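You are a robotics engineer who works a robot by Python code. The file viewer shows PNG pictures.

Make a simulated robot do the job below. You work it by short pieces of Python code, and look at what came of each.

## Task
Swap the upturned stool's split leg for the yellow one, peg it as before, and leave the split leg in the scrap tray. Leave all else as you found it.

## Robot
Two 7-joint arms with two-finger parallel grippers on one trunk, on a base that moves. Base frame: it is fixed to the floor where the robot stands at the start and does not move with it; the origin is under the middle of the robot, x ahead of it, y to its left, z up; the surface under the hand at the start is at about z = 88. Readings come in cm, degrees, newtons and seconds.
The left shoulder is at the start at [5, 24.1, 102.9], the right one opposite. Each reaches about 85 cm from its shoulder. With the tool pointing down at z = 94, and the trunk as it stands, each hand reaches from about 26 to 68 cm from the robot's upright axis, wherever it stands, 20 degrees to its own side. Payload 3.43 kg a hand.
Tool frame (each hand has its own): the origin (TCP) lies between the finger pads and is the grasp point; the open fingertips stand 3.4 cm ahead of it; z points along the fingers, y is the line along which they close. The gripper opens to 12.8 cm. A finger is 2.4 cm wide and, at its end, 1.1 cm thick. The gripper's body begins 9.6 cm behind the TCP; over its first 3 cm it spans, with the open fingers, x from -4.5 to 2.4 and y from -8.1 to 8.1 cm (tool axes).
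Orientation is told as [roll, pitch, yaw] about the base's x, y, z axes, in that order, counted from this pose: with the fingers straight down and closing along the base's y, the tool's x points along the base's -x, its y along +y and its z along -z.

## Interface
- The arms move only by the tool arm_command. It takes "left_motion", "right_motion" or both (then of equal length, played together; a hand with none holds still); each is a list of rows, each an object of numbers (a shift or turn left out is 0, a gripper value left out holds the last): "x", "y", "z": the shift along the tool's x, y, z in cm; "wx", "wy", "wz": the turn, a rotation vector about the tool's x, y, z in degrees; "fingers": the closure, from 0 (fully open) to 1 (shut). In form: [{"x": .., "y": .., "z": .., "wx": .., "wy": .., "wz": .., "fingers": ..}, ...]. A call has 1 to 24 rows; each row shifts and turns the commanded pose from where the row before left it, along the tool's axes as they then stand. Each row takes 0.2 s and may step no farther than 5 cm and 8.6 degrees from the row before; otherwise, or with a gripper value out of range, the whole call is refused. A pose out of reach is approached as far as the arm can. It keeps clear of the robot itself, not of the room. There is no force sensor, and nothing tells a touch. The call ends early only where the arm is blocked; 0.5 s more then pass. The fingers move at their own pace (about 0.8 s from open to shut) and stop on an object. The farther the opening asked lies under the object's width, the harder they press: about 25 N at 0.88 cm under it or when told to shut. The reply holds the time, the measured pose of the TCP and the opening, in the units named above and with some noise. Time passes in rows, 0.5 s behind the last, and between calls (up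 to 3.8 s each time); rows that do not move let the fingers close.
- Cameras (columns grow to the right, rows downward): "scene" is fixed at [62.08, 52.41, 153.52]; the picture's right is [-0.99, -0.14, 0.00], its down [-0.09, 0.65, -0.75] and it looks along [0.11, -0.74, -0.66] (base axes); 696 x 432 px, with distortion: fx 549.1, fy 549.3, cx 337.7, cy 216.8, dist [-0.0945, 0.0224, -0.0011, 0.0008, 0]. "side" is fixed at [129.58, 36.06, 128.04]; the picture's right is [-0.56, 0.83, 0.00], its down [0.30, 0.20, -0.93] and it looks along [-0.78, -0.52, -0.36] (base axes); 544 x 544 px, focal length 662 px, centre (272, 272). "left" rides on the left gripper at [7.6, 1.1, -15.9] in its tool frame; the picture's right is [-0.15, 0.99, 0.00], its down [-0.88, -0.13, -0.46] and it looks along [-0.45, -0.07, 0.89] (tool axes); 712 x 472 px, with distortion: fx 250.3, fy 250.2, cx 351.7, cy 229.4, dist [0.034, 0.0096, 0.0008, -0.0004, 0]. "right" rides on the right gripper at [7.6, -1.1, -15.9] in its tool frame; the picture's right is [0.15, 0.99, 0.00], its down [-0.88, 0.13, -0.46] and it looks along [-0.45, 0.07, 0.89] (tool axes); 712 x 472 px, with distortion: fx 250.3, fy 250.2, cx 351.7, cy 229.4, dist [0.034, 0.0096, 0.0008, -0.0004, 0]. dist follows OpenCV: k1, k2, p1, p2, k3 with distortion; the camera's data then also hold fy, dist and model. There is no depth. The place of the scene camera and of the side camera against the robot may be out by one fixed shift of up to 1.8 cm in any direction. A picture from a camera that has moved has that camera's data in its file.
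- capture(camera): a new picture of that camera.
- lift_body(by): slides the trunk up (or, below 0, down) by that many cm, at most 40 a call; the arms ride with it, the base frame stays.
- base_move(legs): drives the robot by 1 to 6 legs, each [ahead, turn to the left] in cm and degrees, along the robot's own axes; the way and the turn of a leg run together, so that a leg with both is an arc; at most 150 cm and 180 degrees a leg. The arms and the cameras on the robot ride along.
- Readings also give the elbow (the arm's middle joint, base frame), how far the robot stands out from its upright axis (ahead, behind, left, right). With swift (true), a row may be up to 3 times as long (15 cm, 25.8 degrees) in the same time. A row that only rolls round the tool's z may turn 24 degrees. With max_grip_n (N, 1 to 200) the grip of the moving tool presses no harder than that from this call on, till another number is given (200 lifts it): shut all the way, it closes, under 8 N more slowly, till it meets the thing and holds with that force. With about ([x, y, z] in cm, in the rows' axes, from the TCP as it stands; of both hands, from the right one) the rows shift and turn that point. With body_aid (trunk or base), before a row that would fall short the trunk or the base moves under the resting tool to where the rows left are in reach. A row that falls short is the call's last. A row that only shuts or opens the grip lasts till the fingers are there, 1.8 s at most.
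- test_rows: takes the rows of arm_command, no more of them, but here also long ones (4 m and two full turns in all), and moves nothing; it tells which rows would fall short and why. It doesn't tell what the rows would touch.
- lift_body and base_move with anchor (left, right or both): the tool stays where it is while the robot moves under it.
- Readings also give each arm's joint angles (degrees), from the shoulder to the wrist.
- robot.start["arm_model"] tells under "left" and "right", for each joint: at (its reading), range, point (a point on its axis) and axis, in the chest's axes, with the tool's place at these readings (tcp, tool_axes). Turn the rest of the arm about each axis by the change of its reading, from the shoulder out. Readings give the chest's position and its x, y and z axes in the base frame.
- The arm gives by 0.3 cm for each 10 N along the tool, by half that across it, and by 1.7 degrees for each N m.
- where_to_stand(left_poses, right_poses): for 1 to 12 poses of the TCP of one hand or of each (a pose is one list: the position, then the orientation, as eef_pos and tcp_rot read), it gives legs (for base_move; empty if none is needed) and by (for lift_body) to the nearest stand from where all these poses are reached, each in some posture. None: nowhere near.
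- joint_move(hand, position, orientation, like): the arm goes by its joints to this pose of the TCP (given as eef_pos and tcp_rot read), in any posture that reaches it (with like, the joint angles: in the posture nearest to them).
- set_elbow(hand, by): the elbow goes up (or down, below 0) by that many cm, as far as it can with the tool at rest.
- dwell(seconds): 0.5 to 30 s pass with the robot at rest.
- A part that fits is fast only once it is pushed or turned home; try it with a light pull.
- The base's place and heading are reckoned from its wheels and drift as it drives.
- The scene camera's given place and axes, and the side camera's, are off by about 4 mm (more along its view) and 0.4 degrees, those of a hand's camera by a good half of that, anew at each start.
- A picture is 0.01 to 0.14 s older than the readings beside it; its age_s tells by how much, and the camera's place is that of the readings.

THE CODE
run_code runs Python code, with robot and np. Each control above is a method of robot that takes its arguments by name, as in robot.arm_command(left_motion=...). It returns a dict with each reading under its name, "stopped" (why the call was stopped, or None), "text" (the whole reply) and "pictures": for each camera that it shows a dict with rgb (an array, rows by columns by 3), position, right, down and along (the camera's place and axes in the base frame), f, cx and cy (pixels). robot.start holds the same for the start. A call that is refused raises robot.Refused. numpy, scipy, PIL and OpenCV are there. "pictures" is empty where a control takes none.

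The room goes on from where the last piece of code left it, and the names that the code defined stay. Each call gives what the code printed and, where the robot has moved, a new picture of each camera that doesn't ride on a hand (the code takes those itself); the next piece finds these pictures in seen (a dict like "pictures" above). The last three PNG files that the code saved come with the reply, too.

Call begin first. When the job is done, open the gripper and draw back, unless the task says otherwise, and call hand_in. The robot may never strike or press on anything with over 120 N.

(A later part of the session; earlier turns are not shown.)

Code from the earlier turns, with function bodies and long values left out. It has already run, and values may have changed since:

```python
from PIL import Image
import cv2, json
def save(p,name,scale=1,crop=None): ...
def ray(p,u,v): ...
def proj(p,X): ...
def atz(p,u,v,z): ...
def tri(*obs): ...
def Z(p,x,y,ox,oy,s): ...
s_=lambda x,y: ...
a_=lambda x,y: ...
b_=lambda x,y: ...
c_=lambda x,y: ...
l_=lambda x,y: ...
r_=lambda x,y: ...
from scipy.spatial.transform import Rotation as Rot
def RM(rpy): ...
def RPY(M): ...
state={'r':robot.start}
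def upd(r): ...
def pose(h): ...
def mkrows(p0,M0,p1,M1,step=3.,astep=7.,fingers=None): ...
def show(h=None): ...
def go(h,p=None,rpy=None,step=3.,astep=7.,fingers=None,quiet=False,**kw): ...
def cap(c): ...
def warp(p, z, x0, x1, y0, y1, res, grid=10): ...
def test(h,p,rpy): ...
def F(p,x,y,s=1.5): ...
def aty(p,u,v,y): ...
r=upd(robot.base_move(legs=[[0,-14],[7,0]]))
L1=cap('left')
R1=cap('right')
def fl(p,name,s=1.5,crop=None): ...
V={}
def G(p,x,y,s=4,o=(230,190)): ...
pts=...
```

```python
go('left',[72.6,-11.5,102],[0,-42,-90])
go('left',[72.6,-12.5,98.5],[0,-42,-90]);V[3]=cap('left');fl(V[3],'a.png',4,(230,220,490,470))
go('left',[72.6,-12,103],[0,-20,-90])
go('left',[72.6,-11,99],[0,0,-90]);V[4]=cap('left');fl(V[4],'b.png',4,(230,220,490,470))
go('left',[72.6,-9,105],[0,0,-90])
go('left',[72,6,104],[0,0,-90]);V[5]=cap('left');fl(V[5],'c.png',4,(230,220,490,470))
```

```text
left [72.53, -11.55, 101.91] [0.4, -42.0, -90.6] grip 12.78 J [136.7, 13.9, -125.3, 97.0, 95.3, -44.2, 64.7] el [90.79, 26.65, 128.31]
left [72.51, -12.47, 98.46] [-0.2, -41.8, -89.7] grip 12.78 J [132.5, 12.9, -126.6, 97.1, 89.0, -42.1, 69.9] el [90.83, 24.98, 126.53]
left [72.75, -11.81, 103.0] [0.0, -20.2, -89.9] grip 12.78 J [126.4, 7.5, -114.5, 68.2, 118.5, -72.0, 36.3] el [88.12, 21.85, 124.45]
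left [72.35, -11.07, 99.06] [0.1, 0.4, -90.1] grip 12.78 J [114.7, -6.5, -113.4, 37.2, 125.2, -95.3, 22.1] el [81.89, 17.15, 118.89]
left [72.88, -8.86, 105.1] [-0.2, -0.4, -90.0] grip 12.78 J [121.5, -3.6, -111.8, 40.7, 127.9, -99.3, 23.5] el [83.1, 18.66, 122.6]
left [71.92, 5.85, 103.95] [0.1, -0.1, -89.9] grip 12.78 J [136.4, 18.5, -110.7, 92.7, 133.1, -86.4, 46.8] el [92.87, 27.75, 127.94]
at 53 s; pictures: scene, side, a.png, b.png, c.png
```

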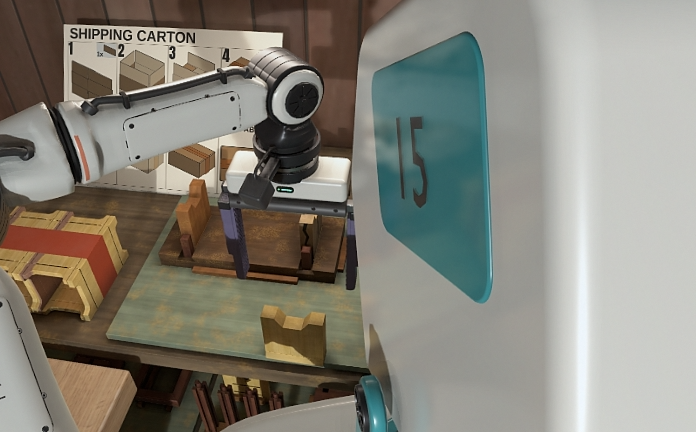

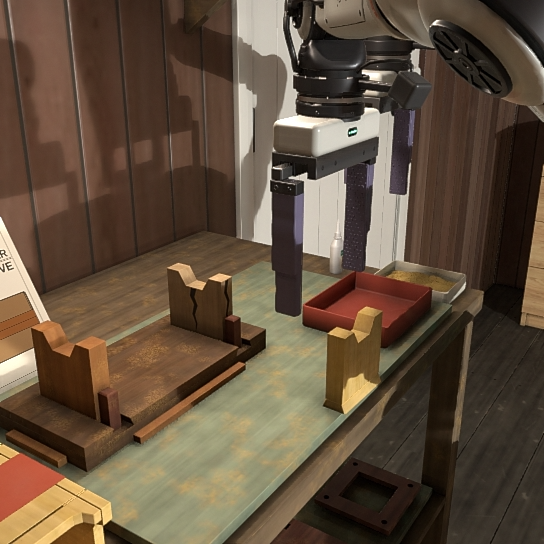

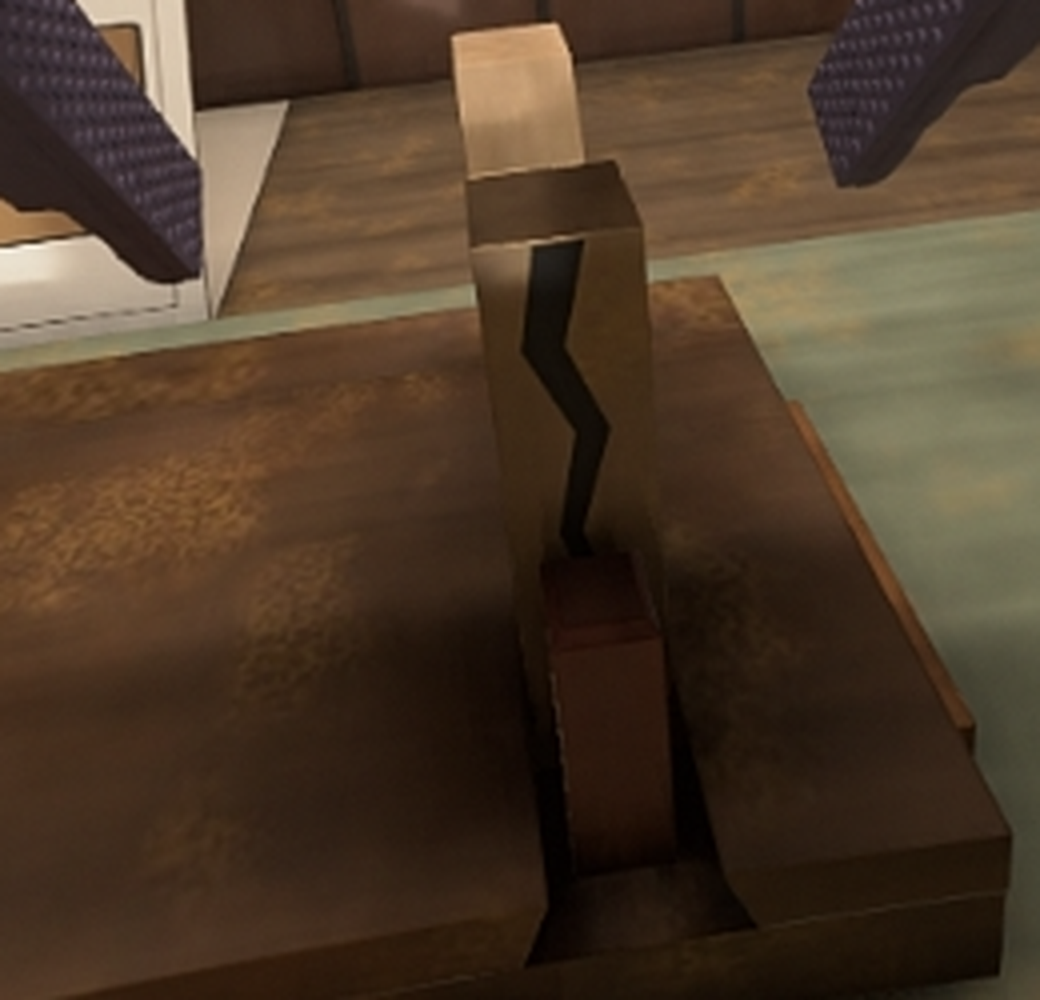

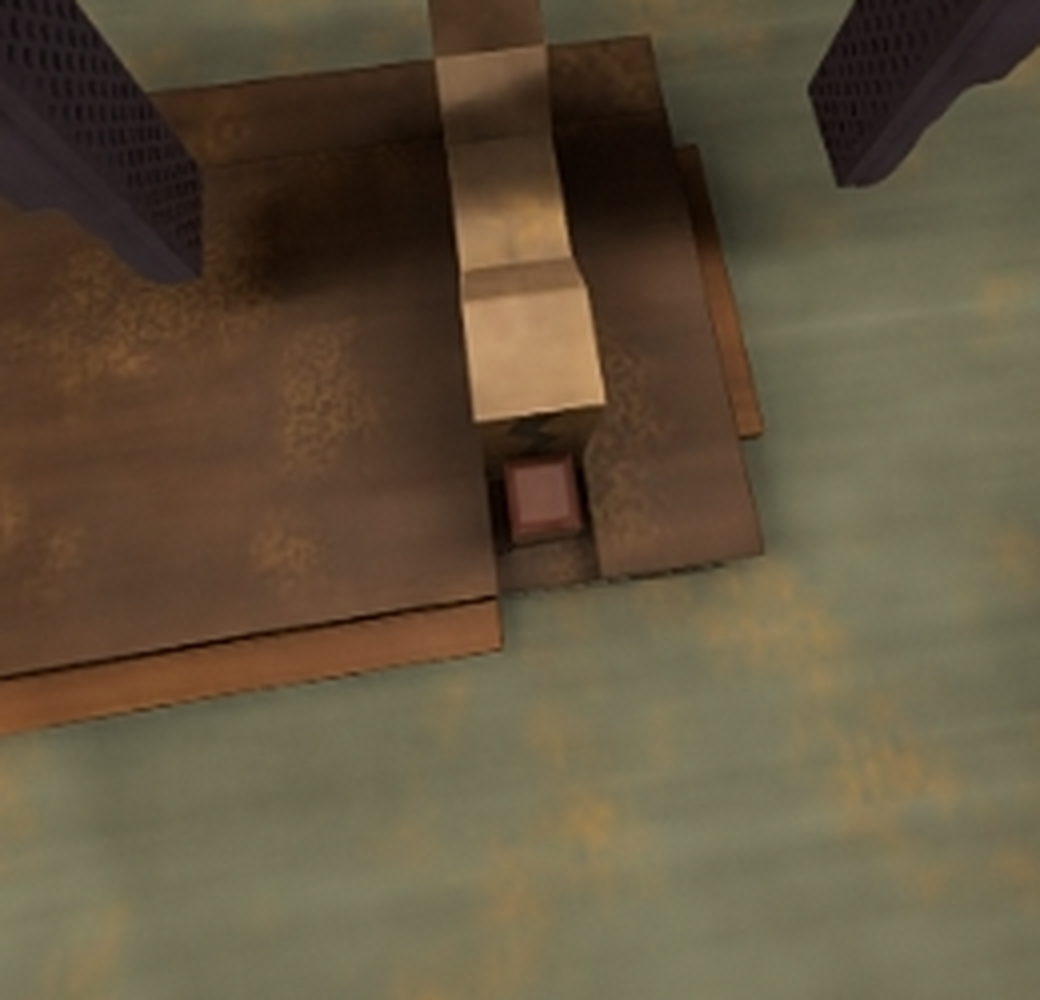

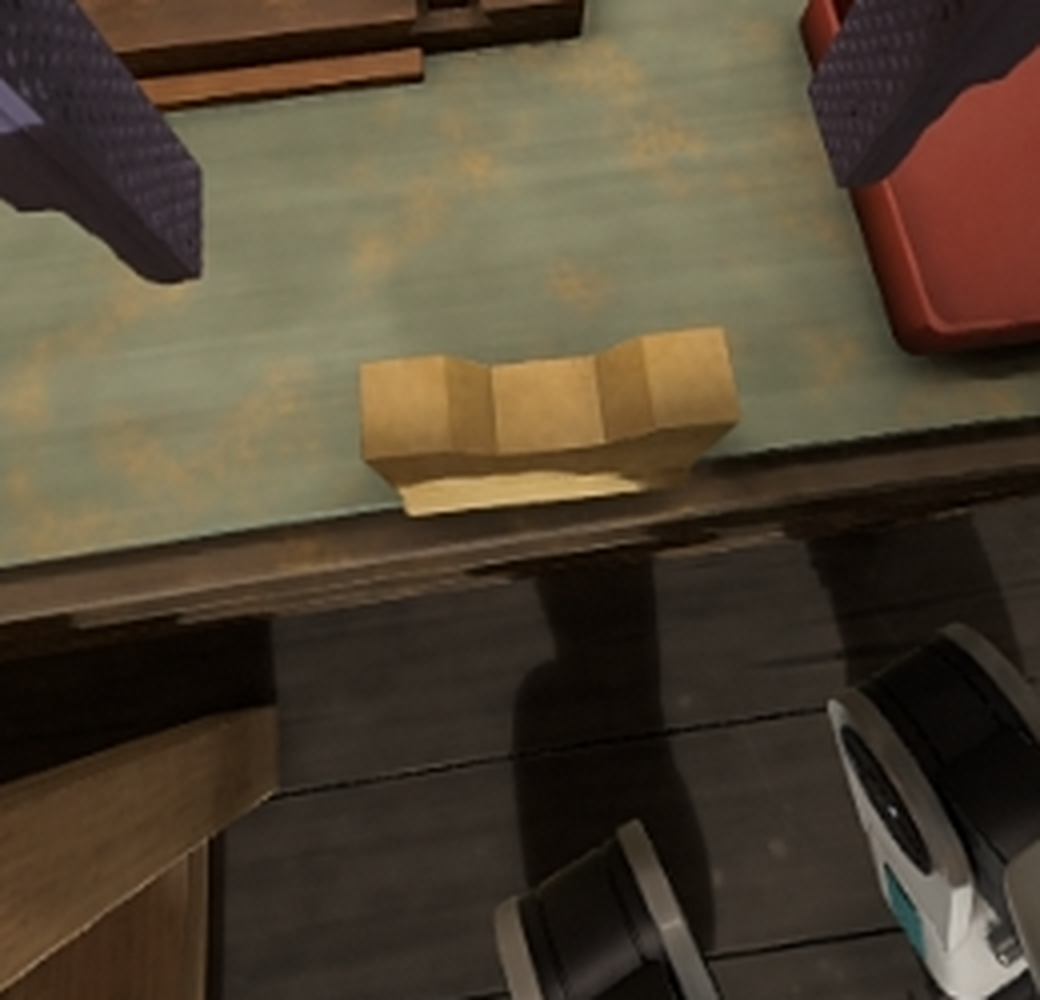

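```python
upd(robot.dwell(seconds=1.5))
cmd={h:pose(h) for h in('left','right')}
def go(h,p=None,rpy=None,step=3.,astep=7.,fingers=None,quiet=False,settle=0,**kw):
    p0,M0=cmd[h]
    p1=p0 if p is None else np.array(p,float)
    M1=M0 if rpy is None else (RM(rpy) if np.ndim(rpy)==1 else rpy)
    rows=mkrows(p0,M0,p1,M1,step,astep,fingers)
    bad=False
    for i in range(0,len(rows),24):
        r=upd(robot.arm_command(**{h+'_motion':rows[i:i+24]},**kw))
        extra=[l for l in r['text'].split('\n') if ('short' in l or 'blocked' in l or 'commanded pose' in l)]
        if r['stopped'] or extra:
            print('!!',r['stopped'],extra);bad=True;break
    if bad:
        upd(robot.dwell(seconds=1));cmd[h]=pose(h);show(h);raise RuntimeError('move cut short')
    cmd[h]=(p1,M1)
    if settle: upd(robot.dwell(seconds=settle))
    if not quiet: show(h)
    return r
def capv(c):
    r=robot.capture(camera=c);p=dict(r['pictures'][c]);p['tcp']=pose(c);p['hand']=c;return p
go('left',[72,8,104],[0,0,-10],settle=.5);V[6]=capv('left');fl(V[6],'a.png',4,(230,190,490,440))
go('left',[73,8,102],[0,-30,0],settle=.5);V[7]=capv('left');fl(V[7],'b.png',4,(230,220,490,470))
go('left',[74,-5,105],[0,-15,-45],settle=.5);V[8]=capv('left')
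go('left',[72,-5,105],[0,-15,-135],settle=.5);V[9]=capv('left')
go('left',[70,6,103],[0,-30,-150],settle=.5);V[10]=capv('left');fl(V[10],'c.png',4,(230,220,490,470))
```

```text
left [71.84, 8.02, 103.98] [-0.1, -0.1, -9.8] grip 12.78 J [143.4, 18.6, -117.1, 97.6, 139.0, -81.8, 125.0] el [91.82, 29.94, 130.41]
left [73.07, 7.93, 102.15] [-0.3, -30.2, 0.2] grip 12.78 J [148.2, -1.8, -122.8, 95.4, 132.2, -90.0, 141.0] el [81.32, 28.1, 132.47]
left [74.02, -5.16, 105.07] [-0.1, -15.1, -45.0] grip 12.78 J [133.3, 6.4, -115.2, 73.1, 121.3, -86.4, 83.8] el [87.21, 23.98, 127.76]
left [71.95, -5.03, 105.02] [0.2, -15.2, -135.1] grip 12.78 J [121.5, 18.3, -98.5, 75.9, 119.8, -83.8, -5.4] el [93.75, 23.58, 122.18]
left [70.03, 6.05, 102.87] [0.1, -29.8, -150.2] grip 12.78 J [118.3, 41.6, -91.2, 112.2, 119.4, -68.3, -6.1] el [103.3, 30.84, 118.26]
at 67 s; pictures: scene, side, a.png, b.png, c.png
```

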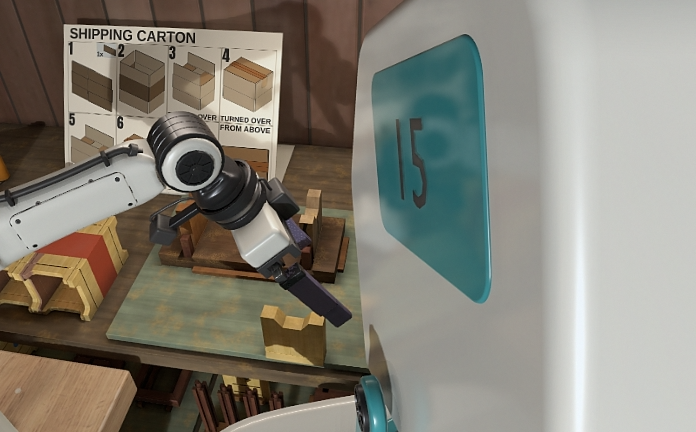

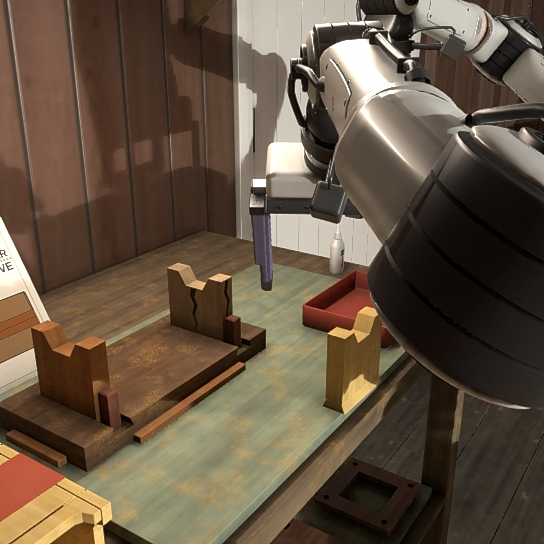

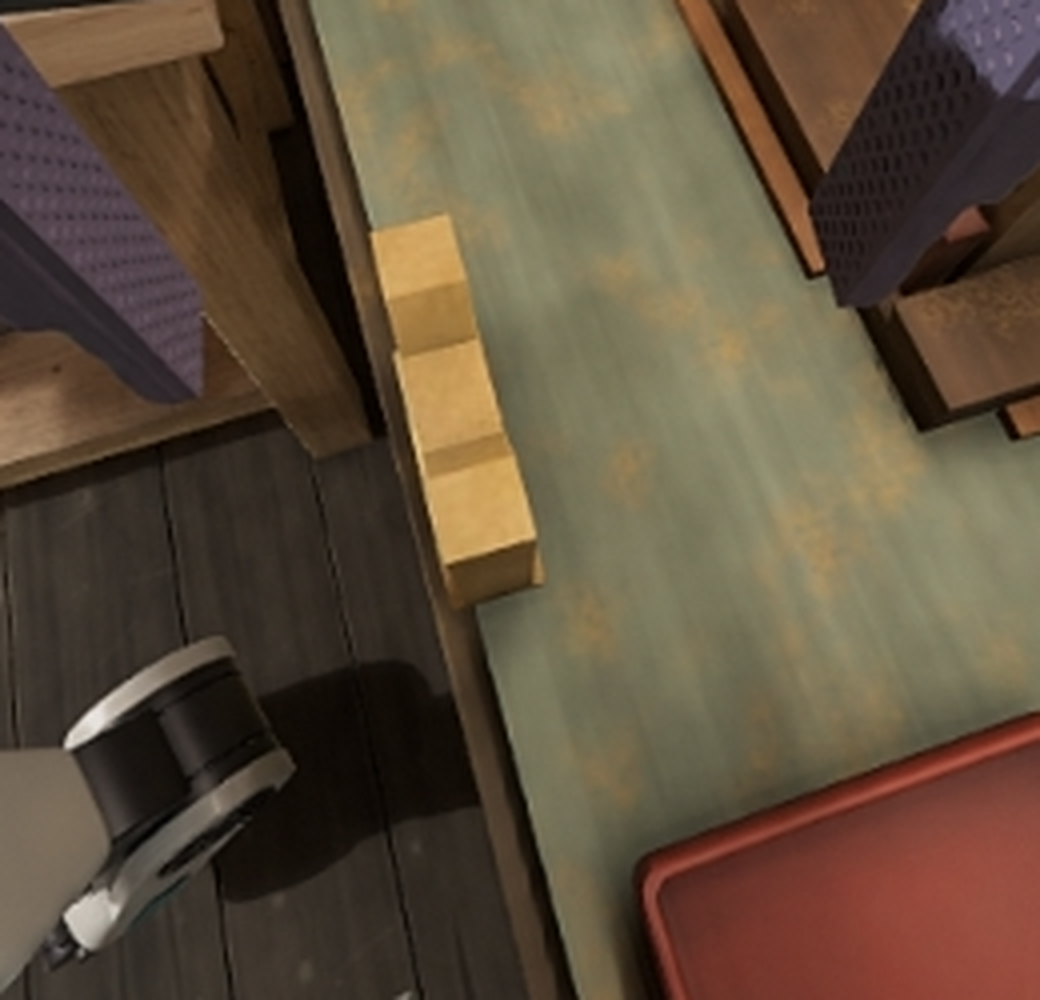

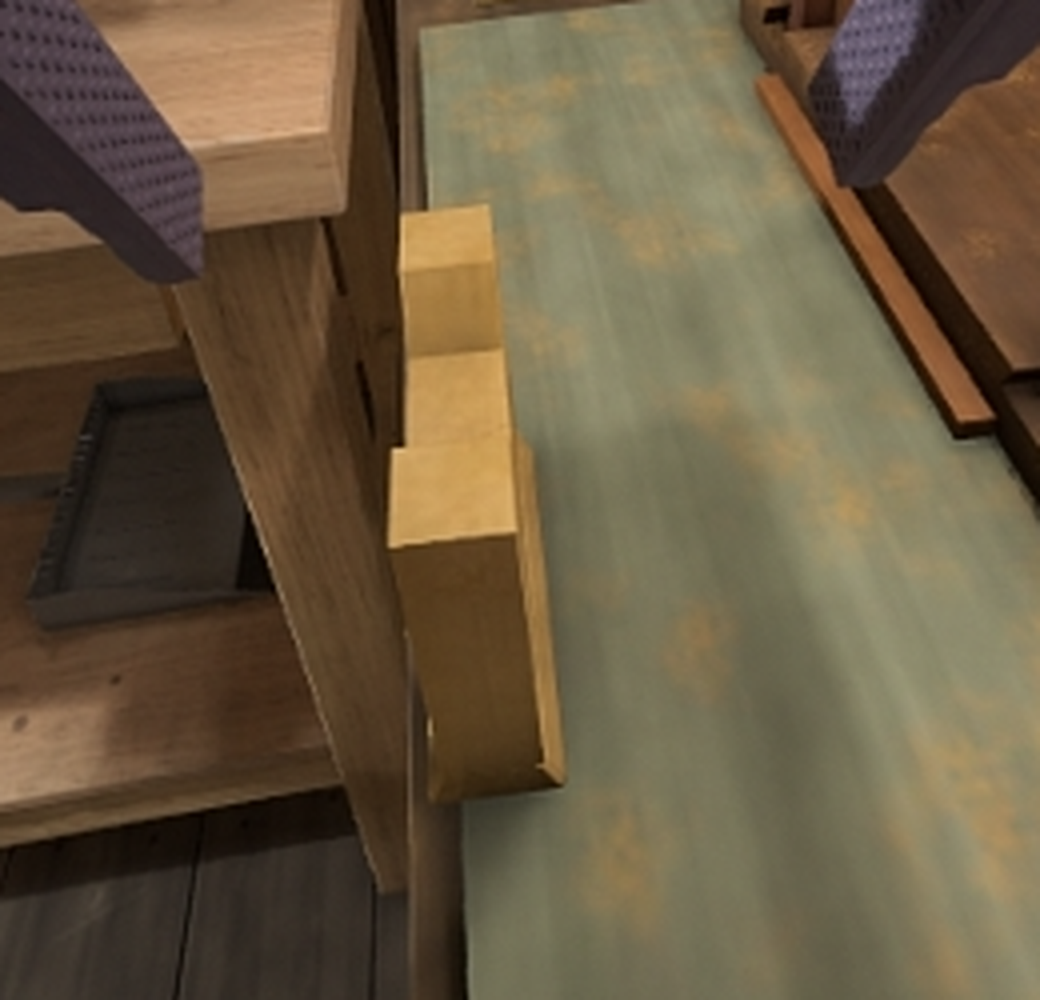

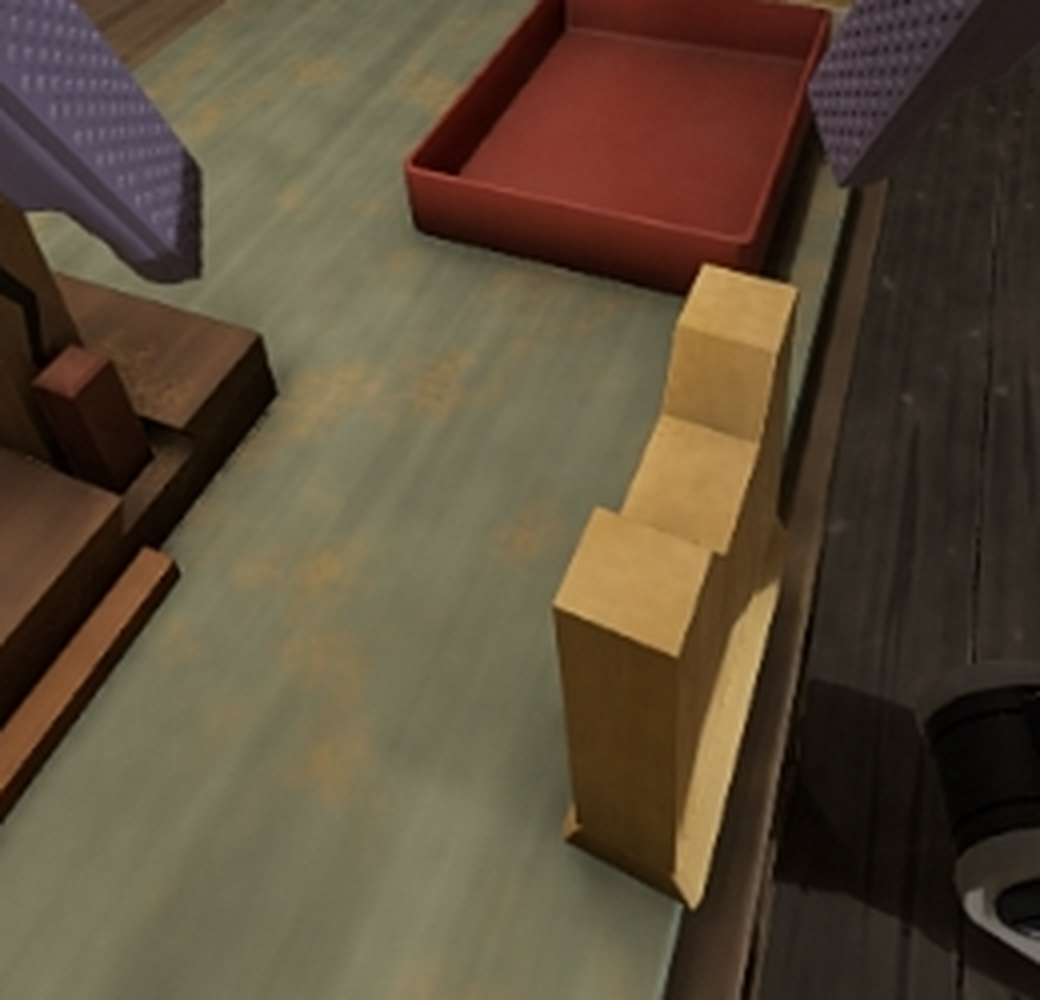

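```python
go('left',[92,12,110],[0,-15,-110])
go('right',[66,-2,106],[0,-10,-60],settle=.5);V[11]=capv('right');fl(V[11],'a.png',4,(230,190,490,440))
go('right',[72.7,-6,104],[0,-15,-90],settle=.5);V[12]=capv('right');fl(V[12],'b.png',4,(230,190,490,440))
go('right',[72,-7,104],[0,-35,-20],settle=.5);V[13]=capv('right');fl(V[13],'c.png',4,(230,190,490,440))
```

```text
left [92.11, 12.11, 110.17] [0.0, -15.2, -109.6] grip 12.78 J [134.9, 59.6, -96.1, 103.4, 118.3, -100.8, 11.2] el [106.86, 41.39, 119.08]
right [65.65, -1.88, 106.13] [0.1, -10.2, -59.8] grip 12.8 J [124.2, 15.7, -93.9, 84.0, 113.9, -93.1, 56.5] el [33.88, 4.64, 123.77]
right [72.38, -6.09, 104.16] [0.6, -15.2, -90.1] grip 12.8 J [122.4, -0.7, -100.3, 64.4, 108.6, -92.3, 80.6] el [42.98, 6.31, 123.07]
right [71.74, -6.93, 104.16] [0.0, -35.6, -19.9] grip 12.8 J [112.7, 26.0, -89.8, 92.4, 100.8, -65.0, 17.4] el [29.52, 1.79, 117.85]
at 76 s; pictures: scene, side, a.png, b.png, c.png
```

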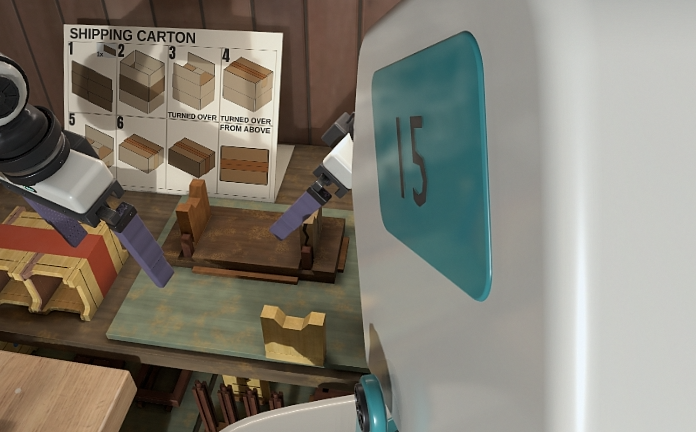

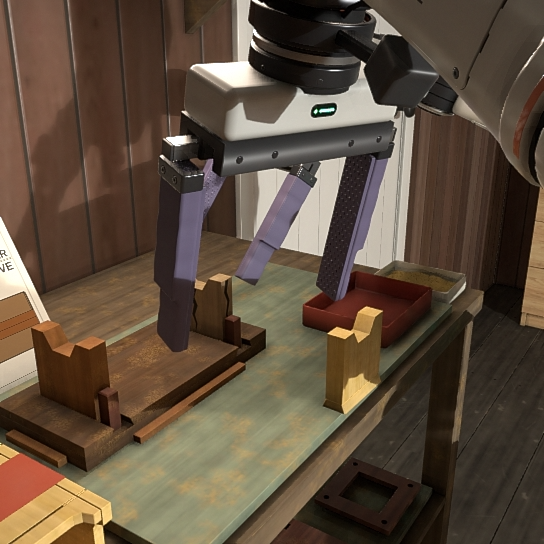

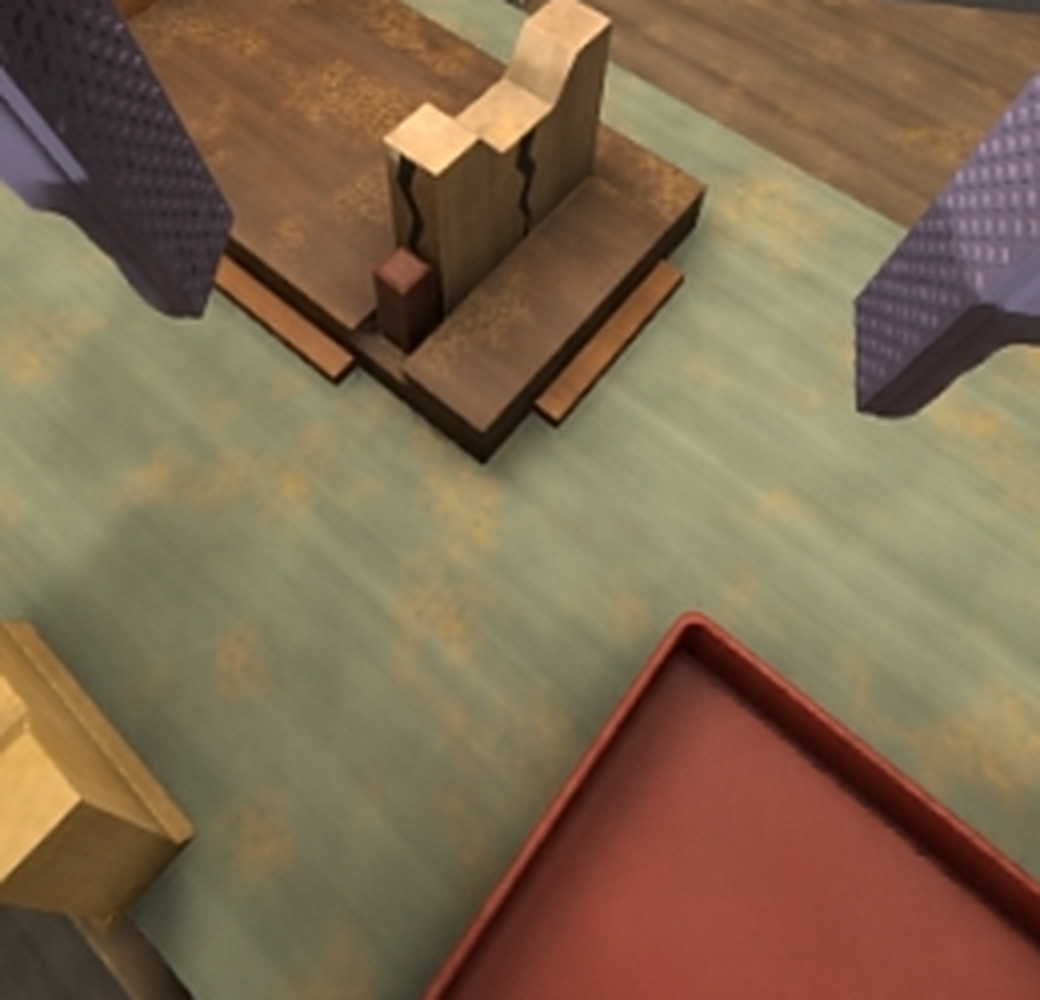

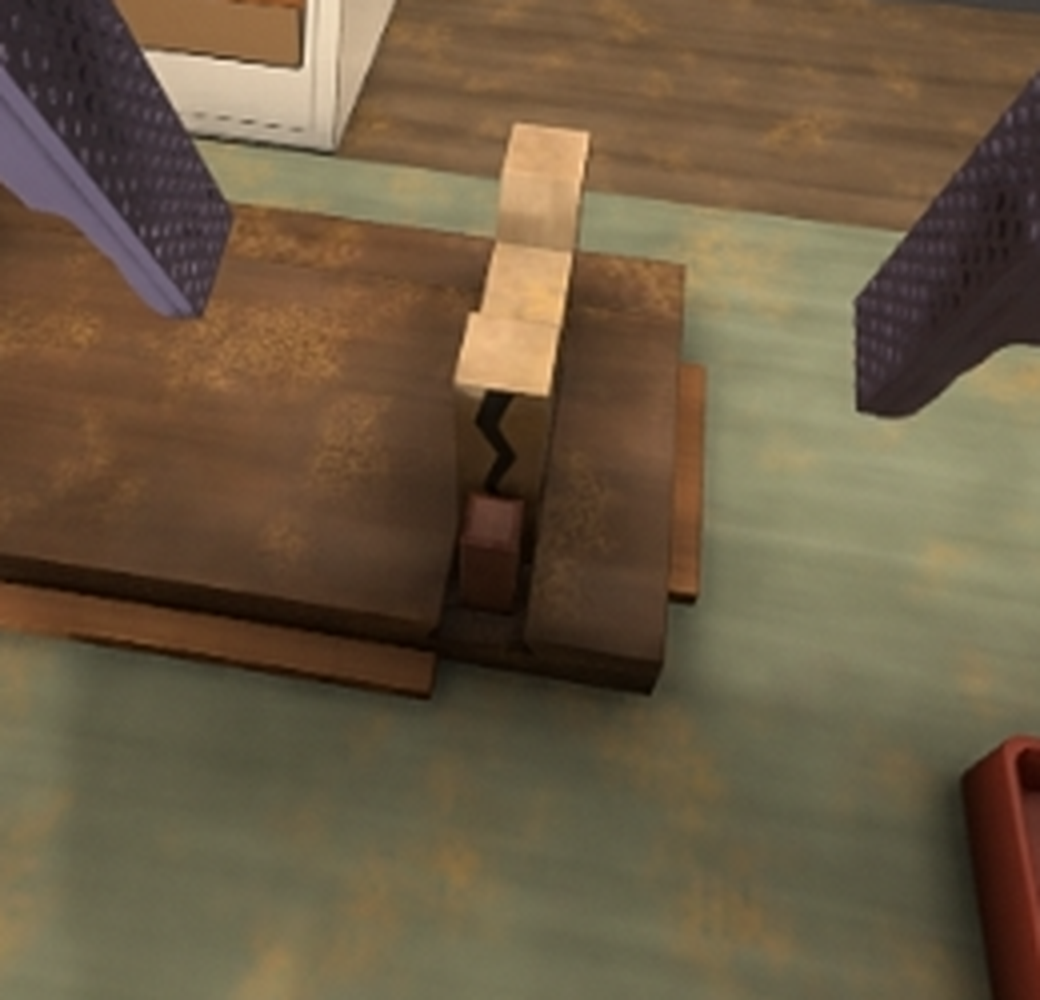

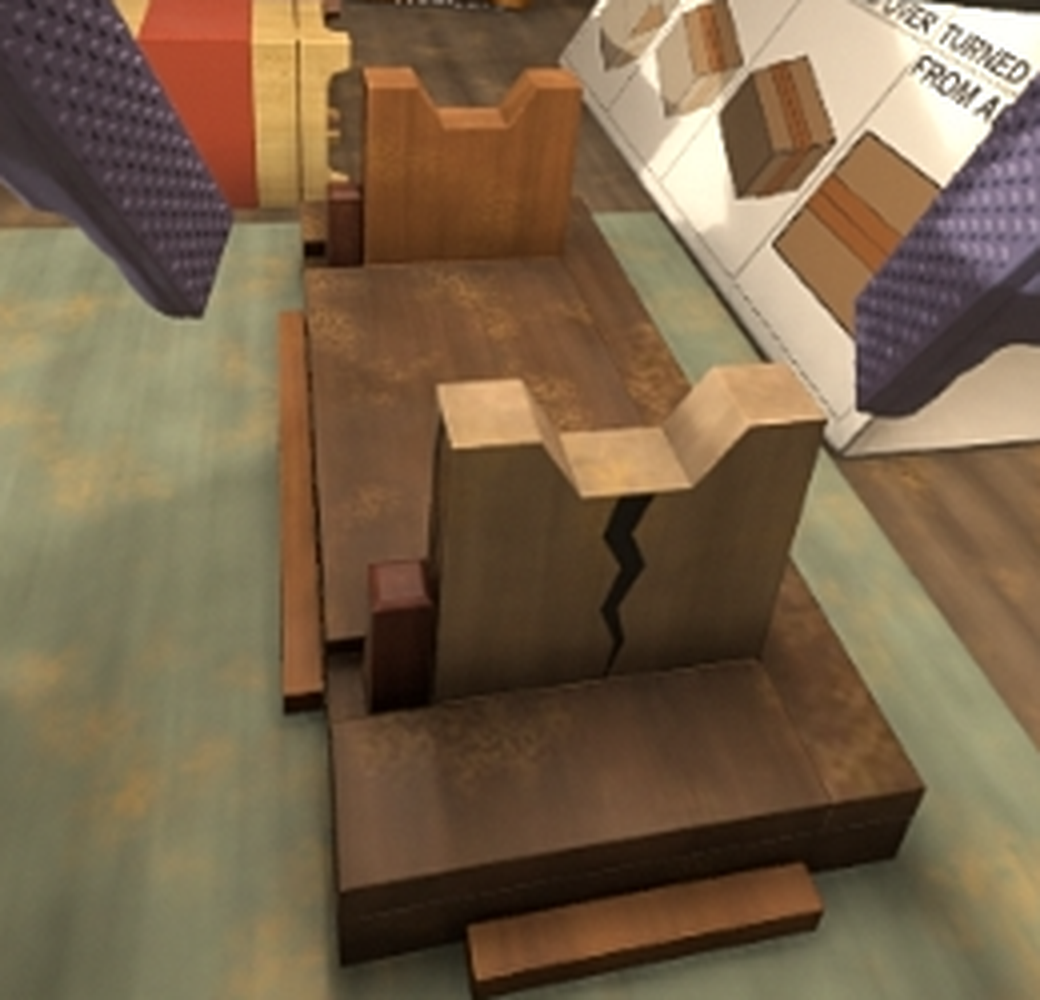

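```python
from scipy.optimize import least_squares
for k in (1,2,3,4,5): V[k]['hand']='left'
A=(230,190);B=(230,220)
raw={1:(A,{k:v[0] for k,v in pts.items()}),2:(A,{k:v[1] for k,v in pts.items()}),
3:(B,dict(leg_pm=(452,36),leg_mm=(558,23),leg_pp=(470,248),leg_mp=(641,227),seat_mm=(719,276),seat_mp=(1012,832),seat_mp_b=(1000,976),gr_p=(547,911),gr_m=(730,889),grb_p=(526,966),grb_m=(757,927),pegb_p=(577,876),pegb_m=(675,861),bat2=(974,724))),
4:(B,dict(leg_pp=(475,422),leg_mp=(605,402),seat_mm=(650,35),seat_mp=(763,552),gr_p=(498,595),gr_m=(601,579),bat=(502,649),peg=(543,493),bat2=(764,432))),
5:(B,dict(y_pm=(360,364),y_pp=(363,459),y_mm=(723,327),y_mp=(739,421),seat_mp_b=(582,37),bat=(423,66))),
6:(A,dict(y_pp=(371,232),y_pm=(448,213),y_mp=(446,564),y_mm=(535,538),seat_mp=(950,411),seat_mp_b=(922,432),bat=(812,272))),
7:(B,dict(y_pp=(400,214),y_pm=(490,204),y_mp=(389,547),y_mm=(517,532),yb_mm=(567,783),bat=(957,424))),
10:(B,dict(y_mm=(704,264),y_mp=(797,288),y_pm=(553,607),y_pp=(678,657),seat_mp=(261,335),seat_mp_b=(277,394),gr_p=(123,496),gr_m=(186,429),peg=(73,370),bat=(175,562))),
11:(A,dict(leg_pp=(384,139),leg_mp=(436,176),leg_mm=(611,21),seat_mm=(705,187),seat_mp=(484,432),seat_mp_b=(484,463),gr_p=(352,329),gr_m=(403,367),peg=(403,270),bat=(336,380),bat2=(556,422),y_mm=(80,799),yb_mm=(193,836))),
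12:(A,dict(leg_pm=(513,123),leg_mm=(590,131),leg_pp=(454,384),leg_mp=(550,396),seat_mm=(685,265),seat_mp=(663,660),seat_mp_b=(652,693),gr_p=(438,624),gr_m=(524,638),peg=(493,519),pegb_p=(462,606),pegb_m=(514,613),bat=(431,694),bat2=(697,595))),
13:(A,dict(leg_pp=(437,386),leg_mp=(451,448),leg_pm=(786,364),leg_mm=(826,419),seat_mm=(924,788),seat_mp=(339,892),seat_mp_b=(340,966),gr_p=(326,640),gr_m=(333,722),peg=(399,582),bat=(284,696),bat2=(476,985))),
}
obs=[(i,k,G(V[i],*xy,o=o)[1:]) for i,(o,d) in raw.items() for k,xy in d.items()]
def corr(p,c):
    # c: shift (cm) and turn (deg) in the camera's own axes
    C=np.stack([p['right'],p['down'],p['along']],1);U,_,Vt=np.linalg.svd(C);C=U@Vt
    q=dict(p);q['position']=p['position']+C@c[:3]
    C2=C@Rot.from_rotvec(np.radians(c[3:6])).as_matrix()
    q['right'],q['down'],q['along']=C2.T
    return q
def BA(obs,V):
    names=sorted({k for _,k,_ in obs});names=[n for n in names if sum(k==n for _,k,_ in obs)>1]
    obs=[o for o in obs if o[1] in names];views=sorted({i for i,_,_ in obs})
    X0=np.array([tri(*[(V[i],*uv) for i,k,uv in obs if k==n])[0] for n in names])
    def un(x): return dict(left=x[:6],right=x[6:12]),x[12:12+6*len(views)].reshape(-1,6),x[12+6*len(views):].reshape(-1,3)
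    def f(x,rep=False):
        he,dv,X=un(x);out=[]
        for j,i in enumerate(views):
            q=corr(V[i],he[V[i]['hand']]+dv[j]);oo=[o for o in obs if o[0]==i]
            e=proj(q,[X[names.index(o[1])] for o in oo])-np.array([o[2] for o in oo])
            if rep: print(i,'rms %.2f'%np.sqrt((e**2).mean()),[(o[1],ee.round(1).tolist()) for o,ee in zip(oo,e) if np.abs(ee).max()>.7],dv[j].round(2))
            out.append(e.ravel()/.3)
        out.append(x[:12]/np.array([.2]*3+[.25]*3+[.2]*3+[.25]*3));out.append((dv/np.array([.03]*3+[.06]*3)).ravel())
        return np.concatenate(out)
    s=least_squares(f,np.r_[np.zeros(12+6*len(views)),X0.ravel()],loss='soft_l1',f_scale=2)
    f(s.x,True);he,dv,X=un(s.x)
    return he,dict(zip(names,X))
HE,P=BA(obs,V)
print({k:v.round(2) for k,v in HE.items()})
for k,v in P.items(): print(k,v.round(2))
```

```text
1 rms 0.43 [('seat_mp_b', [1.1, -0.3]), ('pegb_p', [0.7, -0.2]), ('pegb_m', [0.8, -0.2])] [ 0.    0.02 -0.    0.    0.03  0.02]
2 rms 0.44 [('leg_mp', [-0.2, 1.0]), ('gr_m', [0.7, -0.6]), ('gr_p', [-1.3, -0.1])] [ 0.01 -0.   -0.    0.03  0.04  0.02]
3 rms 0.48 [('seat_mp', [0.1, -1.0]), ('gr_m', [0.2, 1.1]), ('pegb_m', [-1.1, 0.2]), ('bat2', [-0.4, -0.9])] [ 0.   -0.03 -0.01 -0.01 -0.01 -0.01]
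4 rms 0.23 [] [-0.01  0.    0.02 -0.01 -0.01 -0.04]
5 rms 0.49 [('bat', [0.0, -1.5])] [-0.01 -0.05 -0.01  0.09 -0.   -0.03]
6 rms 0.26 [] [-0.02  0.01 -0.02 -0.   -0.05 -0.02]
7 rms 0.23 [] [ 0.    0.01  0.02 -0.02 -0.01  0.04]
10 rms 0.24 [] [ 0.02  0.03  0.01 -0.08  0.02  0.03]
11 rms 0.36 [('yb_mm', [-0.9, 0.1])] [ 0.04 -0.   -0.   -0.01  0.07 -0.02]
12 rms 0.35 [] [-0.02 -0.01  0.02  0.01 -0.06  0.07]
13 rms 0.32 [('gr_m', [0.6, -0.9])] [-0.02  0.01 -0.02 -0.   -0.01 -0.04]
{'left': array([-0.07, -0.09,  0.01, -0.07,  0.16,  0.04]), 'right': array([ 0.16,  0.05,  0.39, -0.04,  0.05, -0.06])}
bat [73.86 -2.66 90.08]
bat2 [67.19 -6.15 90.12]
gr_m [71.63 -3.65 91.92]
gr_p [73.77 -3.67 92.01]
leg_mm [ 71.59 -13.77  99.38]
leg_mp [71.72 -5.89 99.34]
leg_pm [ 73.55 -13.83  99.34]
leg_pp [73.65 -5.91 99.36]
peg [72.69 -5.16 94.78]
pegb_m [72.   -4.63 90.86]
pegb_p [73.34 -4.64 90.88]
seat_mm [ 68.08 -15.94  92.05]
seat_mp [68.26 -3.65 91.96]
seat_mp_b [68.26 -3.67 89.46]
y_mm [67.7   8.85 97.73]
y_mp [67.81 10.81 97.72]
y_pm [75.67  8.48 97.72]
y_pp [75.73 10.43 97.75]
yb_mm [67.44  8.49 90.1 ]
at 76 s; pictures: none, as the robot has not moved
```

```python
def capc(c):
    p=capv(c);return corr(p,HE[c])
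go('left',[88,20,112],[0,-15,-90])
YAW=-90.85
PR=[0,-5,YAW]
go('right',[72.0,-3.5,105],[0,-15,-60],quiet=True)
go('right',[72.7,-4.0,104],PR,fingers=.68,settle=1)
go('right',[72.7,-4.0,99.5],PR,settle=1,step=1.5)
p=capc('right');fl(p,'a.png',5,(270,220,450,400))
s=cap('side');save(s,'b.png',5,(140,220,300,400))
```

```text
left [88.17, 20.07, 112.12] [0.1, -15.5, -90.0] grip 12.78 J [146.5, 62.2, -94.1, 117.0, 126.0, -105.7, 43.5] el [106.51, 44.5, 120.49]
right [72.39, -4.26, 104.09] [0.3, -5.1, -90.9] grip 4.08 J [121.6, -2.4, -100.9, 57.7, 117.9, -95.8, 77.3] el [43.26, 5.99, 122.9]
right [72.39, -4.05, 99.54] [0.3, -5.1, -90.9] grip 4.08 J [117.9, -0.5, -102.0, 64.0, 115.0, -90.9, 80.8] el [43.15, 5.0, 121.1]
at 84 s; pictures: scene, side, a.png, b.png
```

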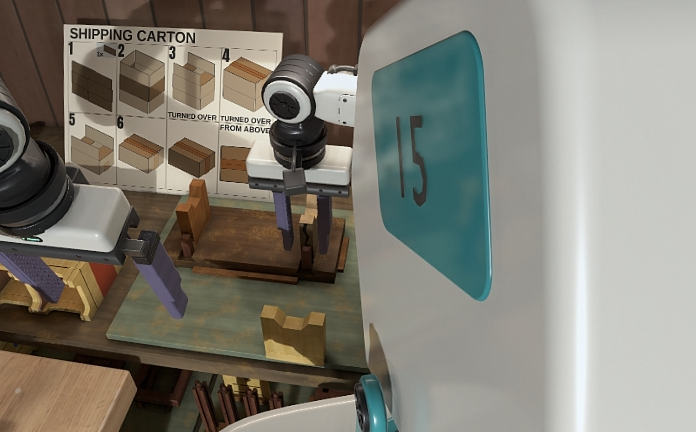

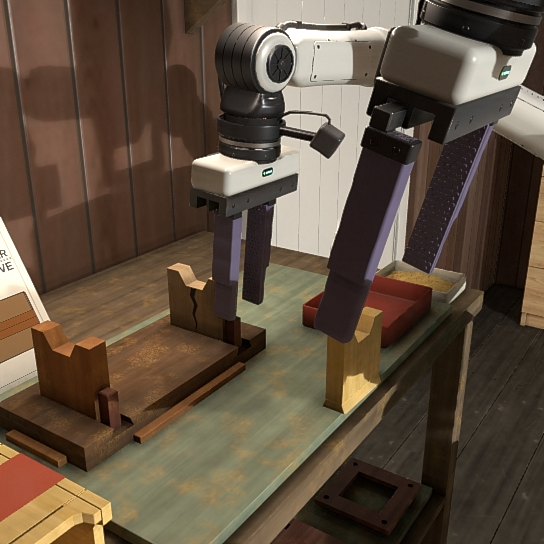

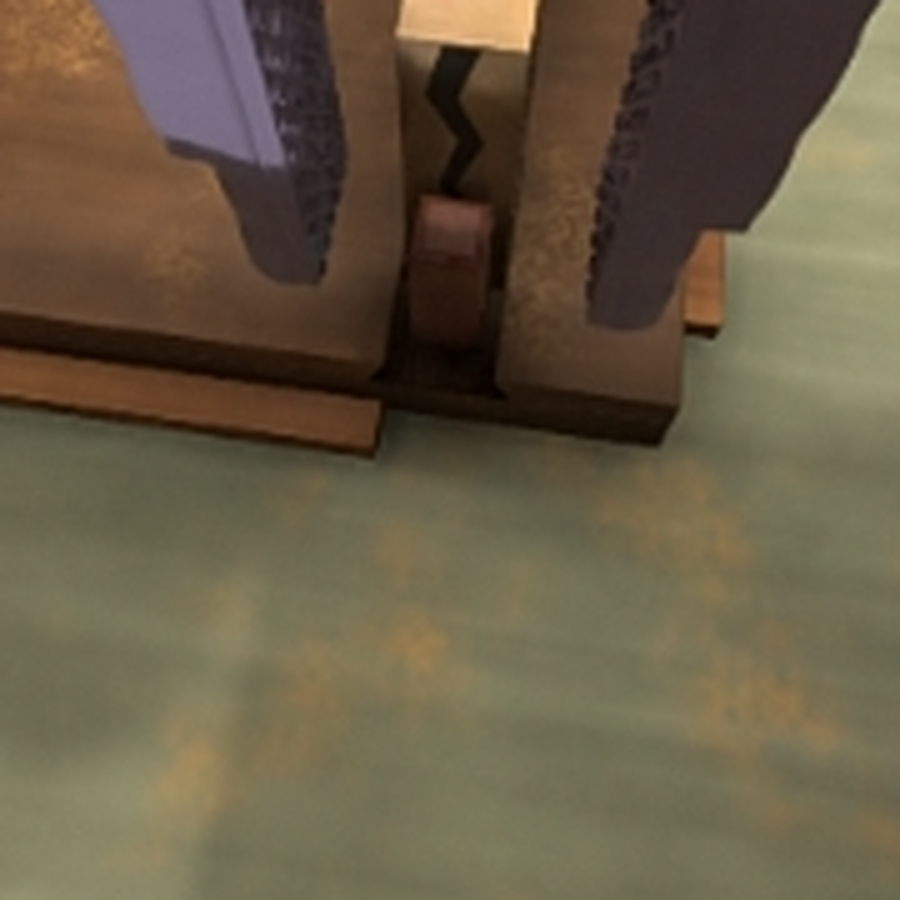

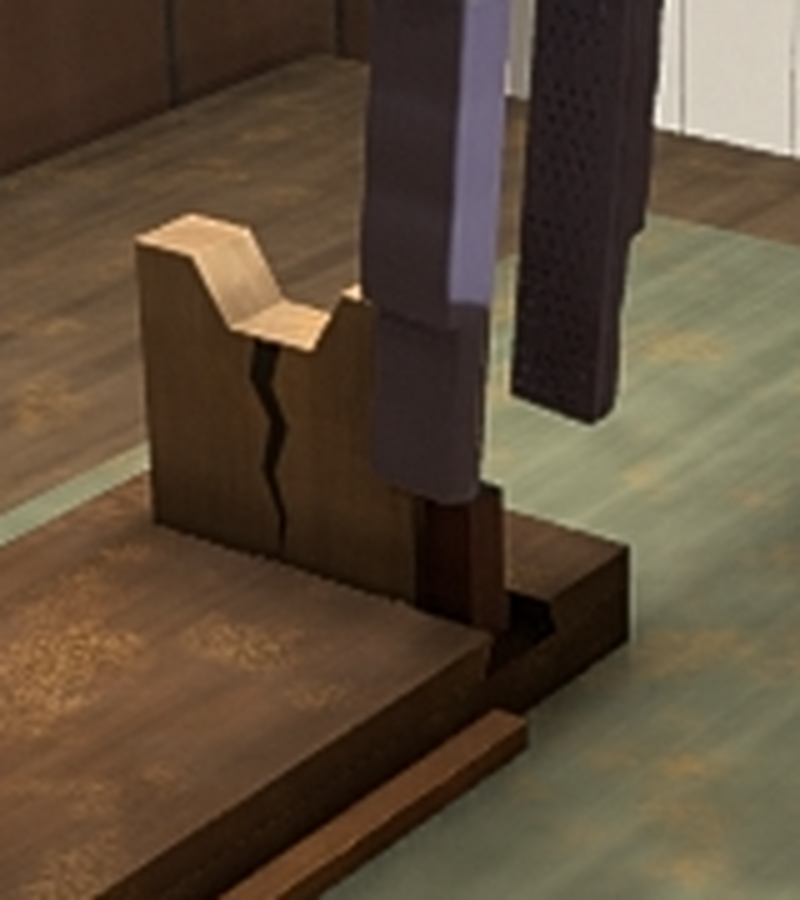

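```python
def meas(h,n=3):
    ps=[];Ms=[]
    for i in range(n):
        upd(robot.dwell(seconds=.5));p,M=pose(h);ps.append(p);Ms.append(M)
    return np.mean(ps,0),Rot.from_matrix(Ms).mean().as_matrix()
def fine(h,p,rpy,n=3,tol=.035,atol=.12):
    M1=RM(rpy) if np.ndim(rpy)==1 else rpy
    for i in range(n+1):
        pm,Mm=meas(h)
        e=np.array(p)-pm;a=np.degrees(Rot.from_matrix(M1@Mm.T).as_rotvec())
        if (np.abs(e).max()<tol and np.abs(a).max()<atol) or i==n: break
        cmd[h]=(pm,Mm);go(h,p,M1,quiet=True,step=1.5)
    cmd[h]=(np.array(p,float),M1)
    print(h,'at',pm.round(2),RPY(Mm).round(2),'iters',i,'grip',state['r'][h+'_grip_width'])
fine('right',[72.7,-4.1,99.5],PR)
go('right',[72.7,-4.1,96.0],PR,step=1)
fine('right',[72.7,-4.1,96.0],PR)
p=capc('right');fl(p,'a.png',5,(270,220,450,400))
s=cap('side');save(s,'b.png',5,(140,220,300,400))
# finger tips against the camera
def fingerpts(h,w=None):
    pm,M=pose(h);w=state['r'][h+'_grip_width'] if w is None else w
    return np.array([pm+M@np.array([x,y*w/2,3.4]) for y in(-1,1) for x in(-1.2,1.2)])
def mark(p,Xs,name,s=5,crop=(270,220,450,400),flip=True,lines=()):
    rgb=p['rgb'][::-1,::-1] if flip else p['rgb']
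    im=np.array(Image.fromarray(np.ascontiguousarray(rgb)).crop(crop).resize(((crop[2]-crop[0])*s,(crop[3]-crop[1])*s),Image.LANCZOS))
    if len(Xs):
        uv=proj(p,Xs)
        if flip: uv=np.array([711,471])-uv
        uv=(uv-np.array(crop[:2])+.5)*s
        for q in uv: cv2.circle(im,(int(round(q[0])),int(round(q[1]))),2,(0,255,0),-1)
        for a,b in lines: cv2.line(im,tuple(np.round(uv[a]).astype(int).tolist()),tuple(np.round(uv[b]).astype(int).tolist()),(0,255,0),1)
    Image.fromarray(im).save(name)
mark(p,np.vstack([fingerpts('right'),list(P.values())]),'c.png')
```

```text
right at [72.86 -4.15 99.59] [ -0.3   -5.3  -90.33] iters 3 grip 4.08
right [72.73, -3.98, 96.14] [-0.3, -5.3, -90.3] grip 4.08 J [115.5, -0.6, -104.3, 66.7, 113.8, -87.3, 81.9] el [43.23, 4.34, 119.87]
right at [72.62 -4.11 95.87] [  0.2  -5.  -91. ] iters 3 grip 4.08
at 100 s; pictures: scene, side, a.png, b.png, c.png
```

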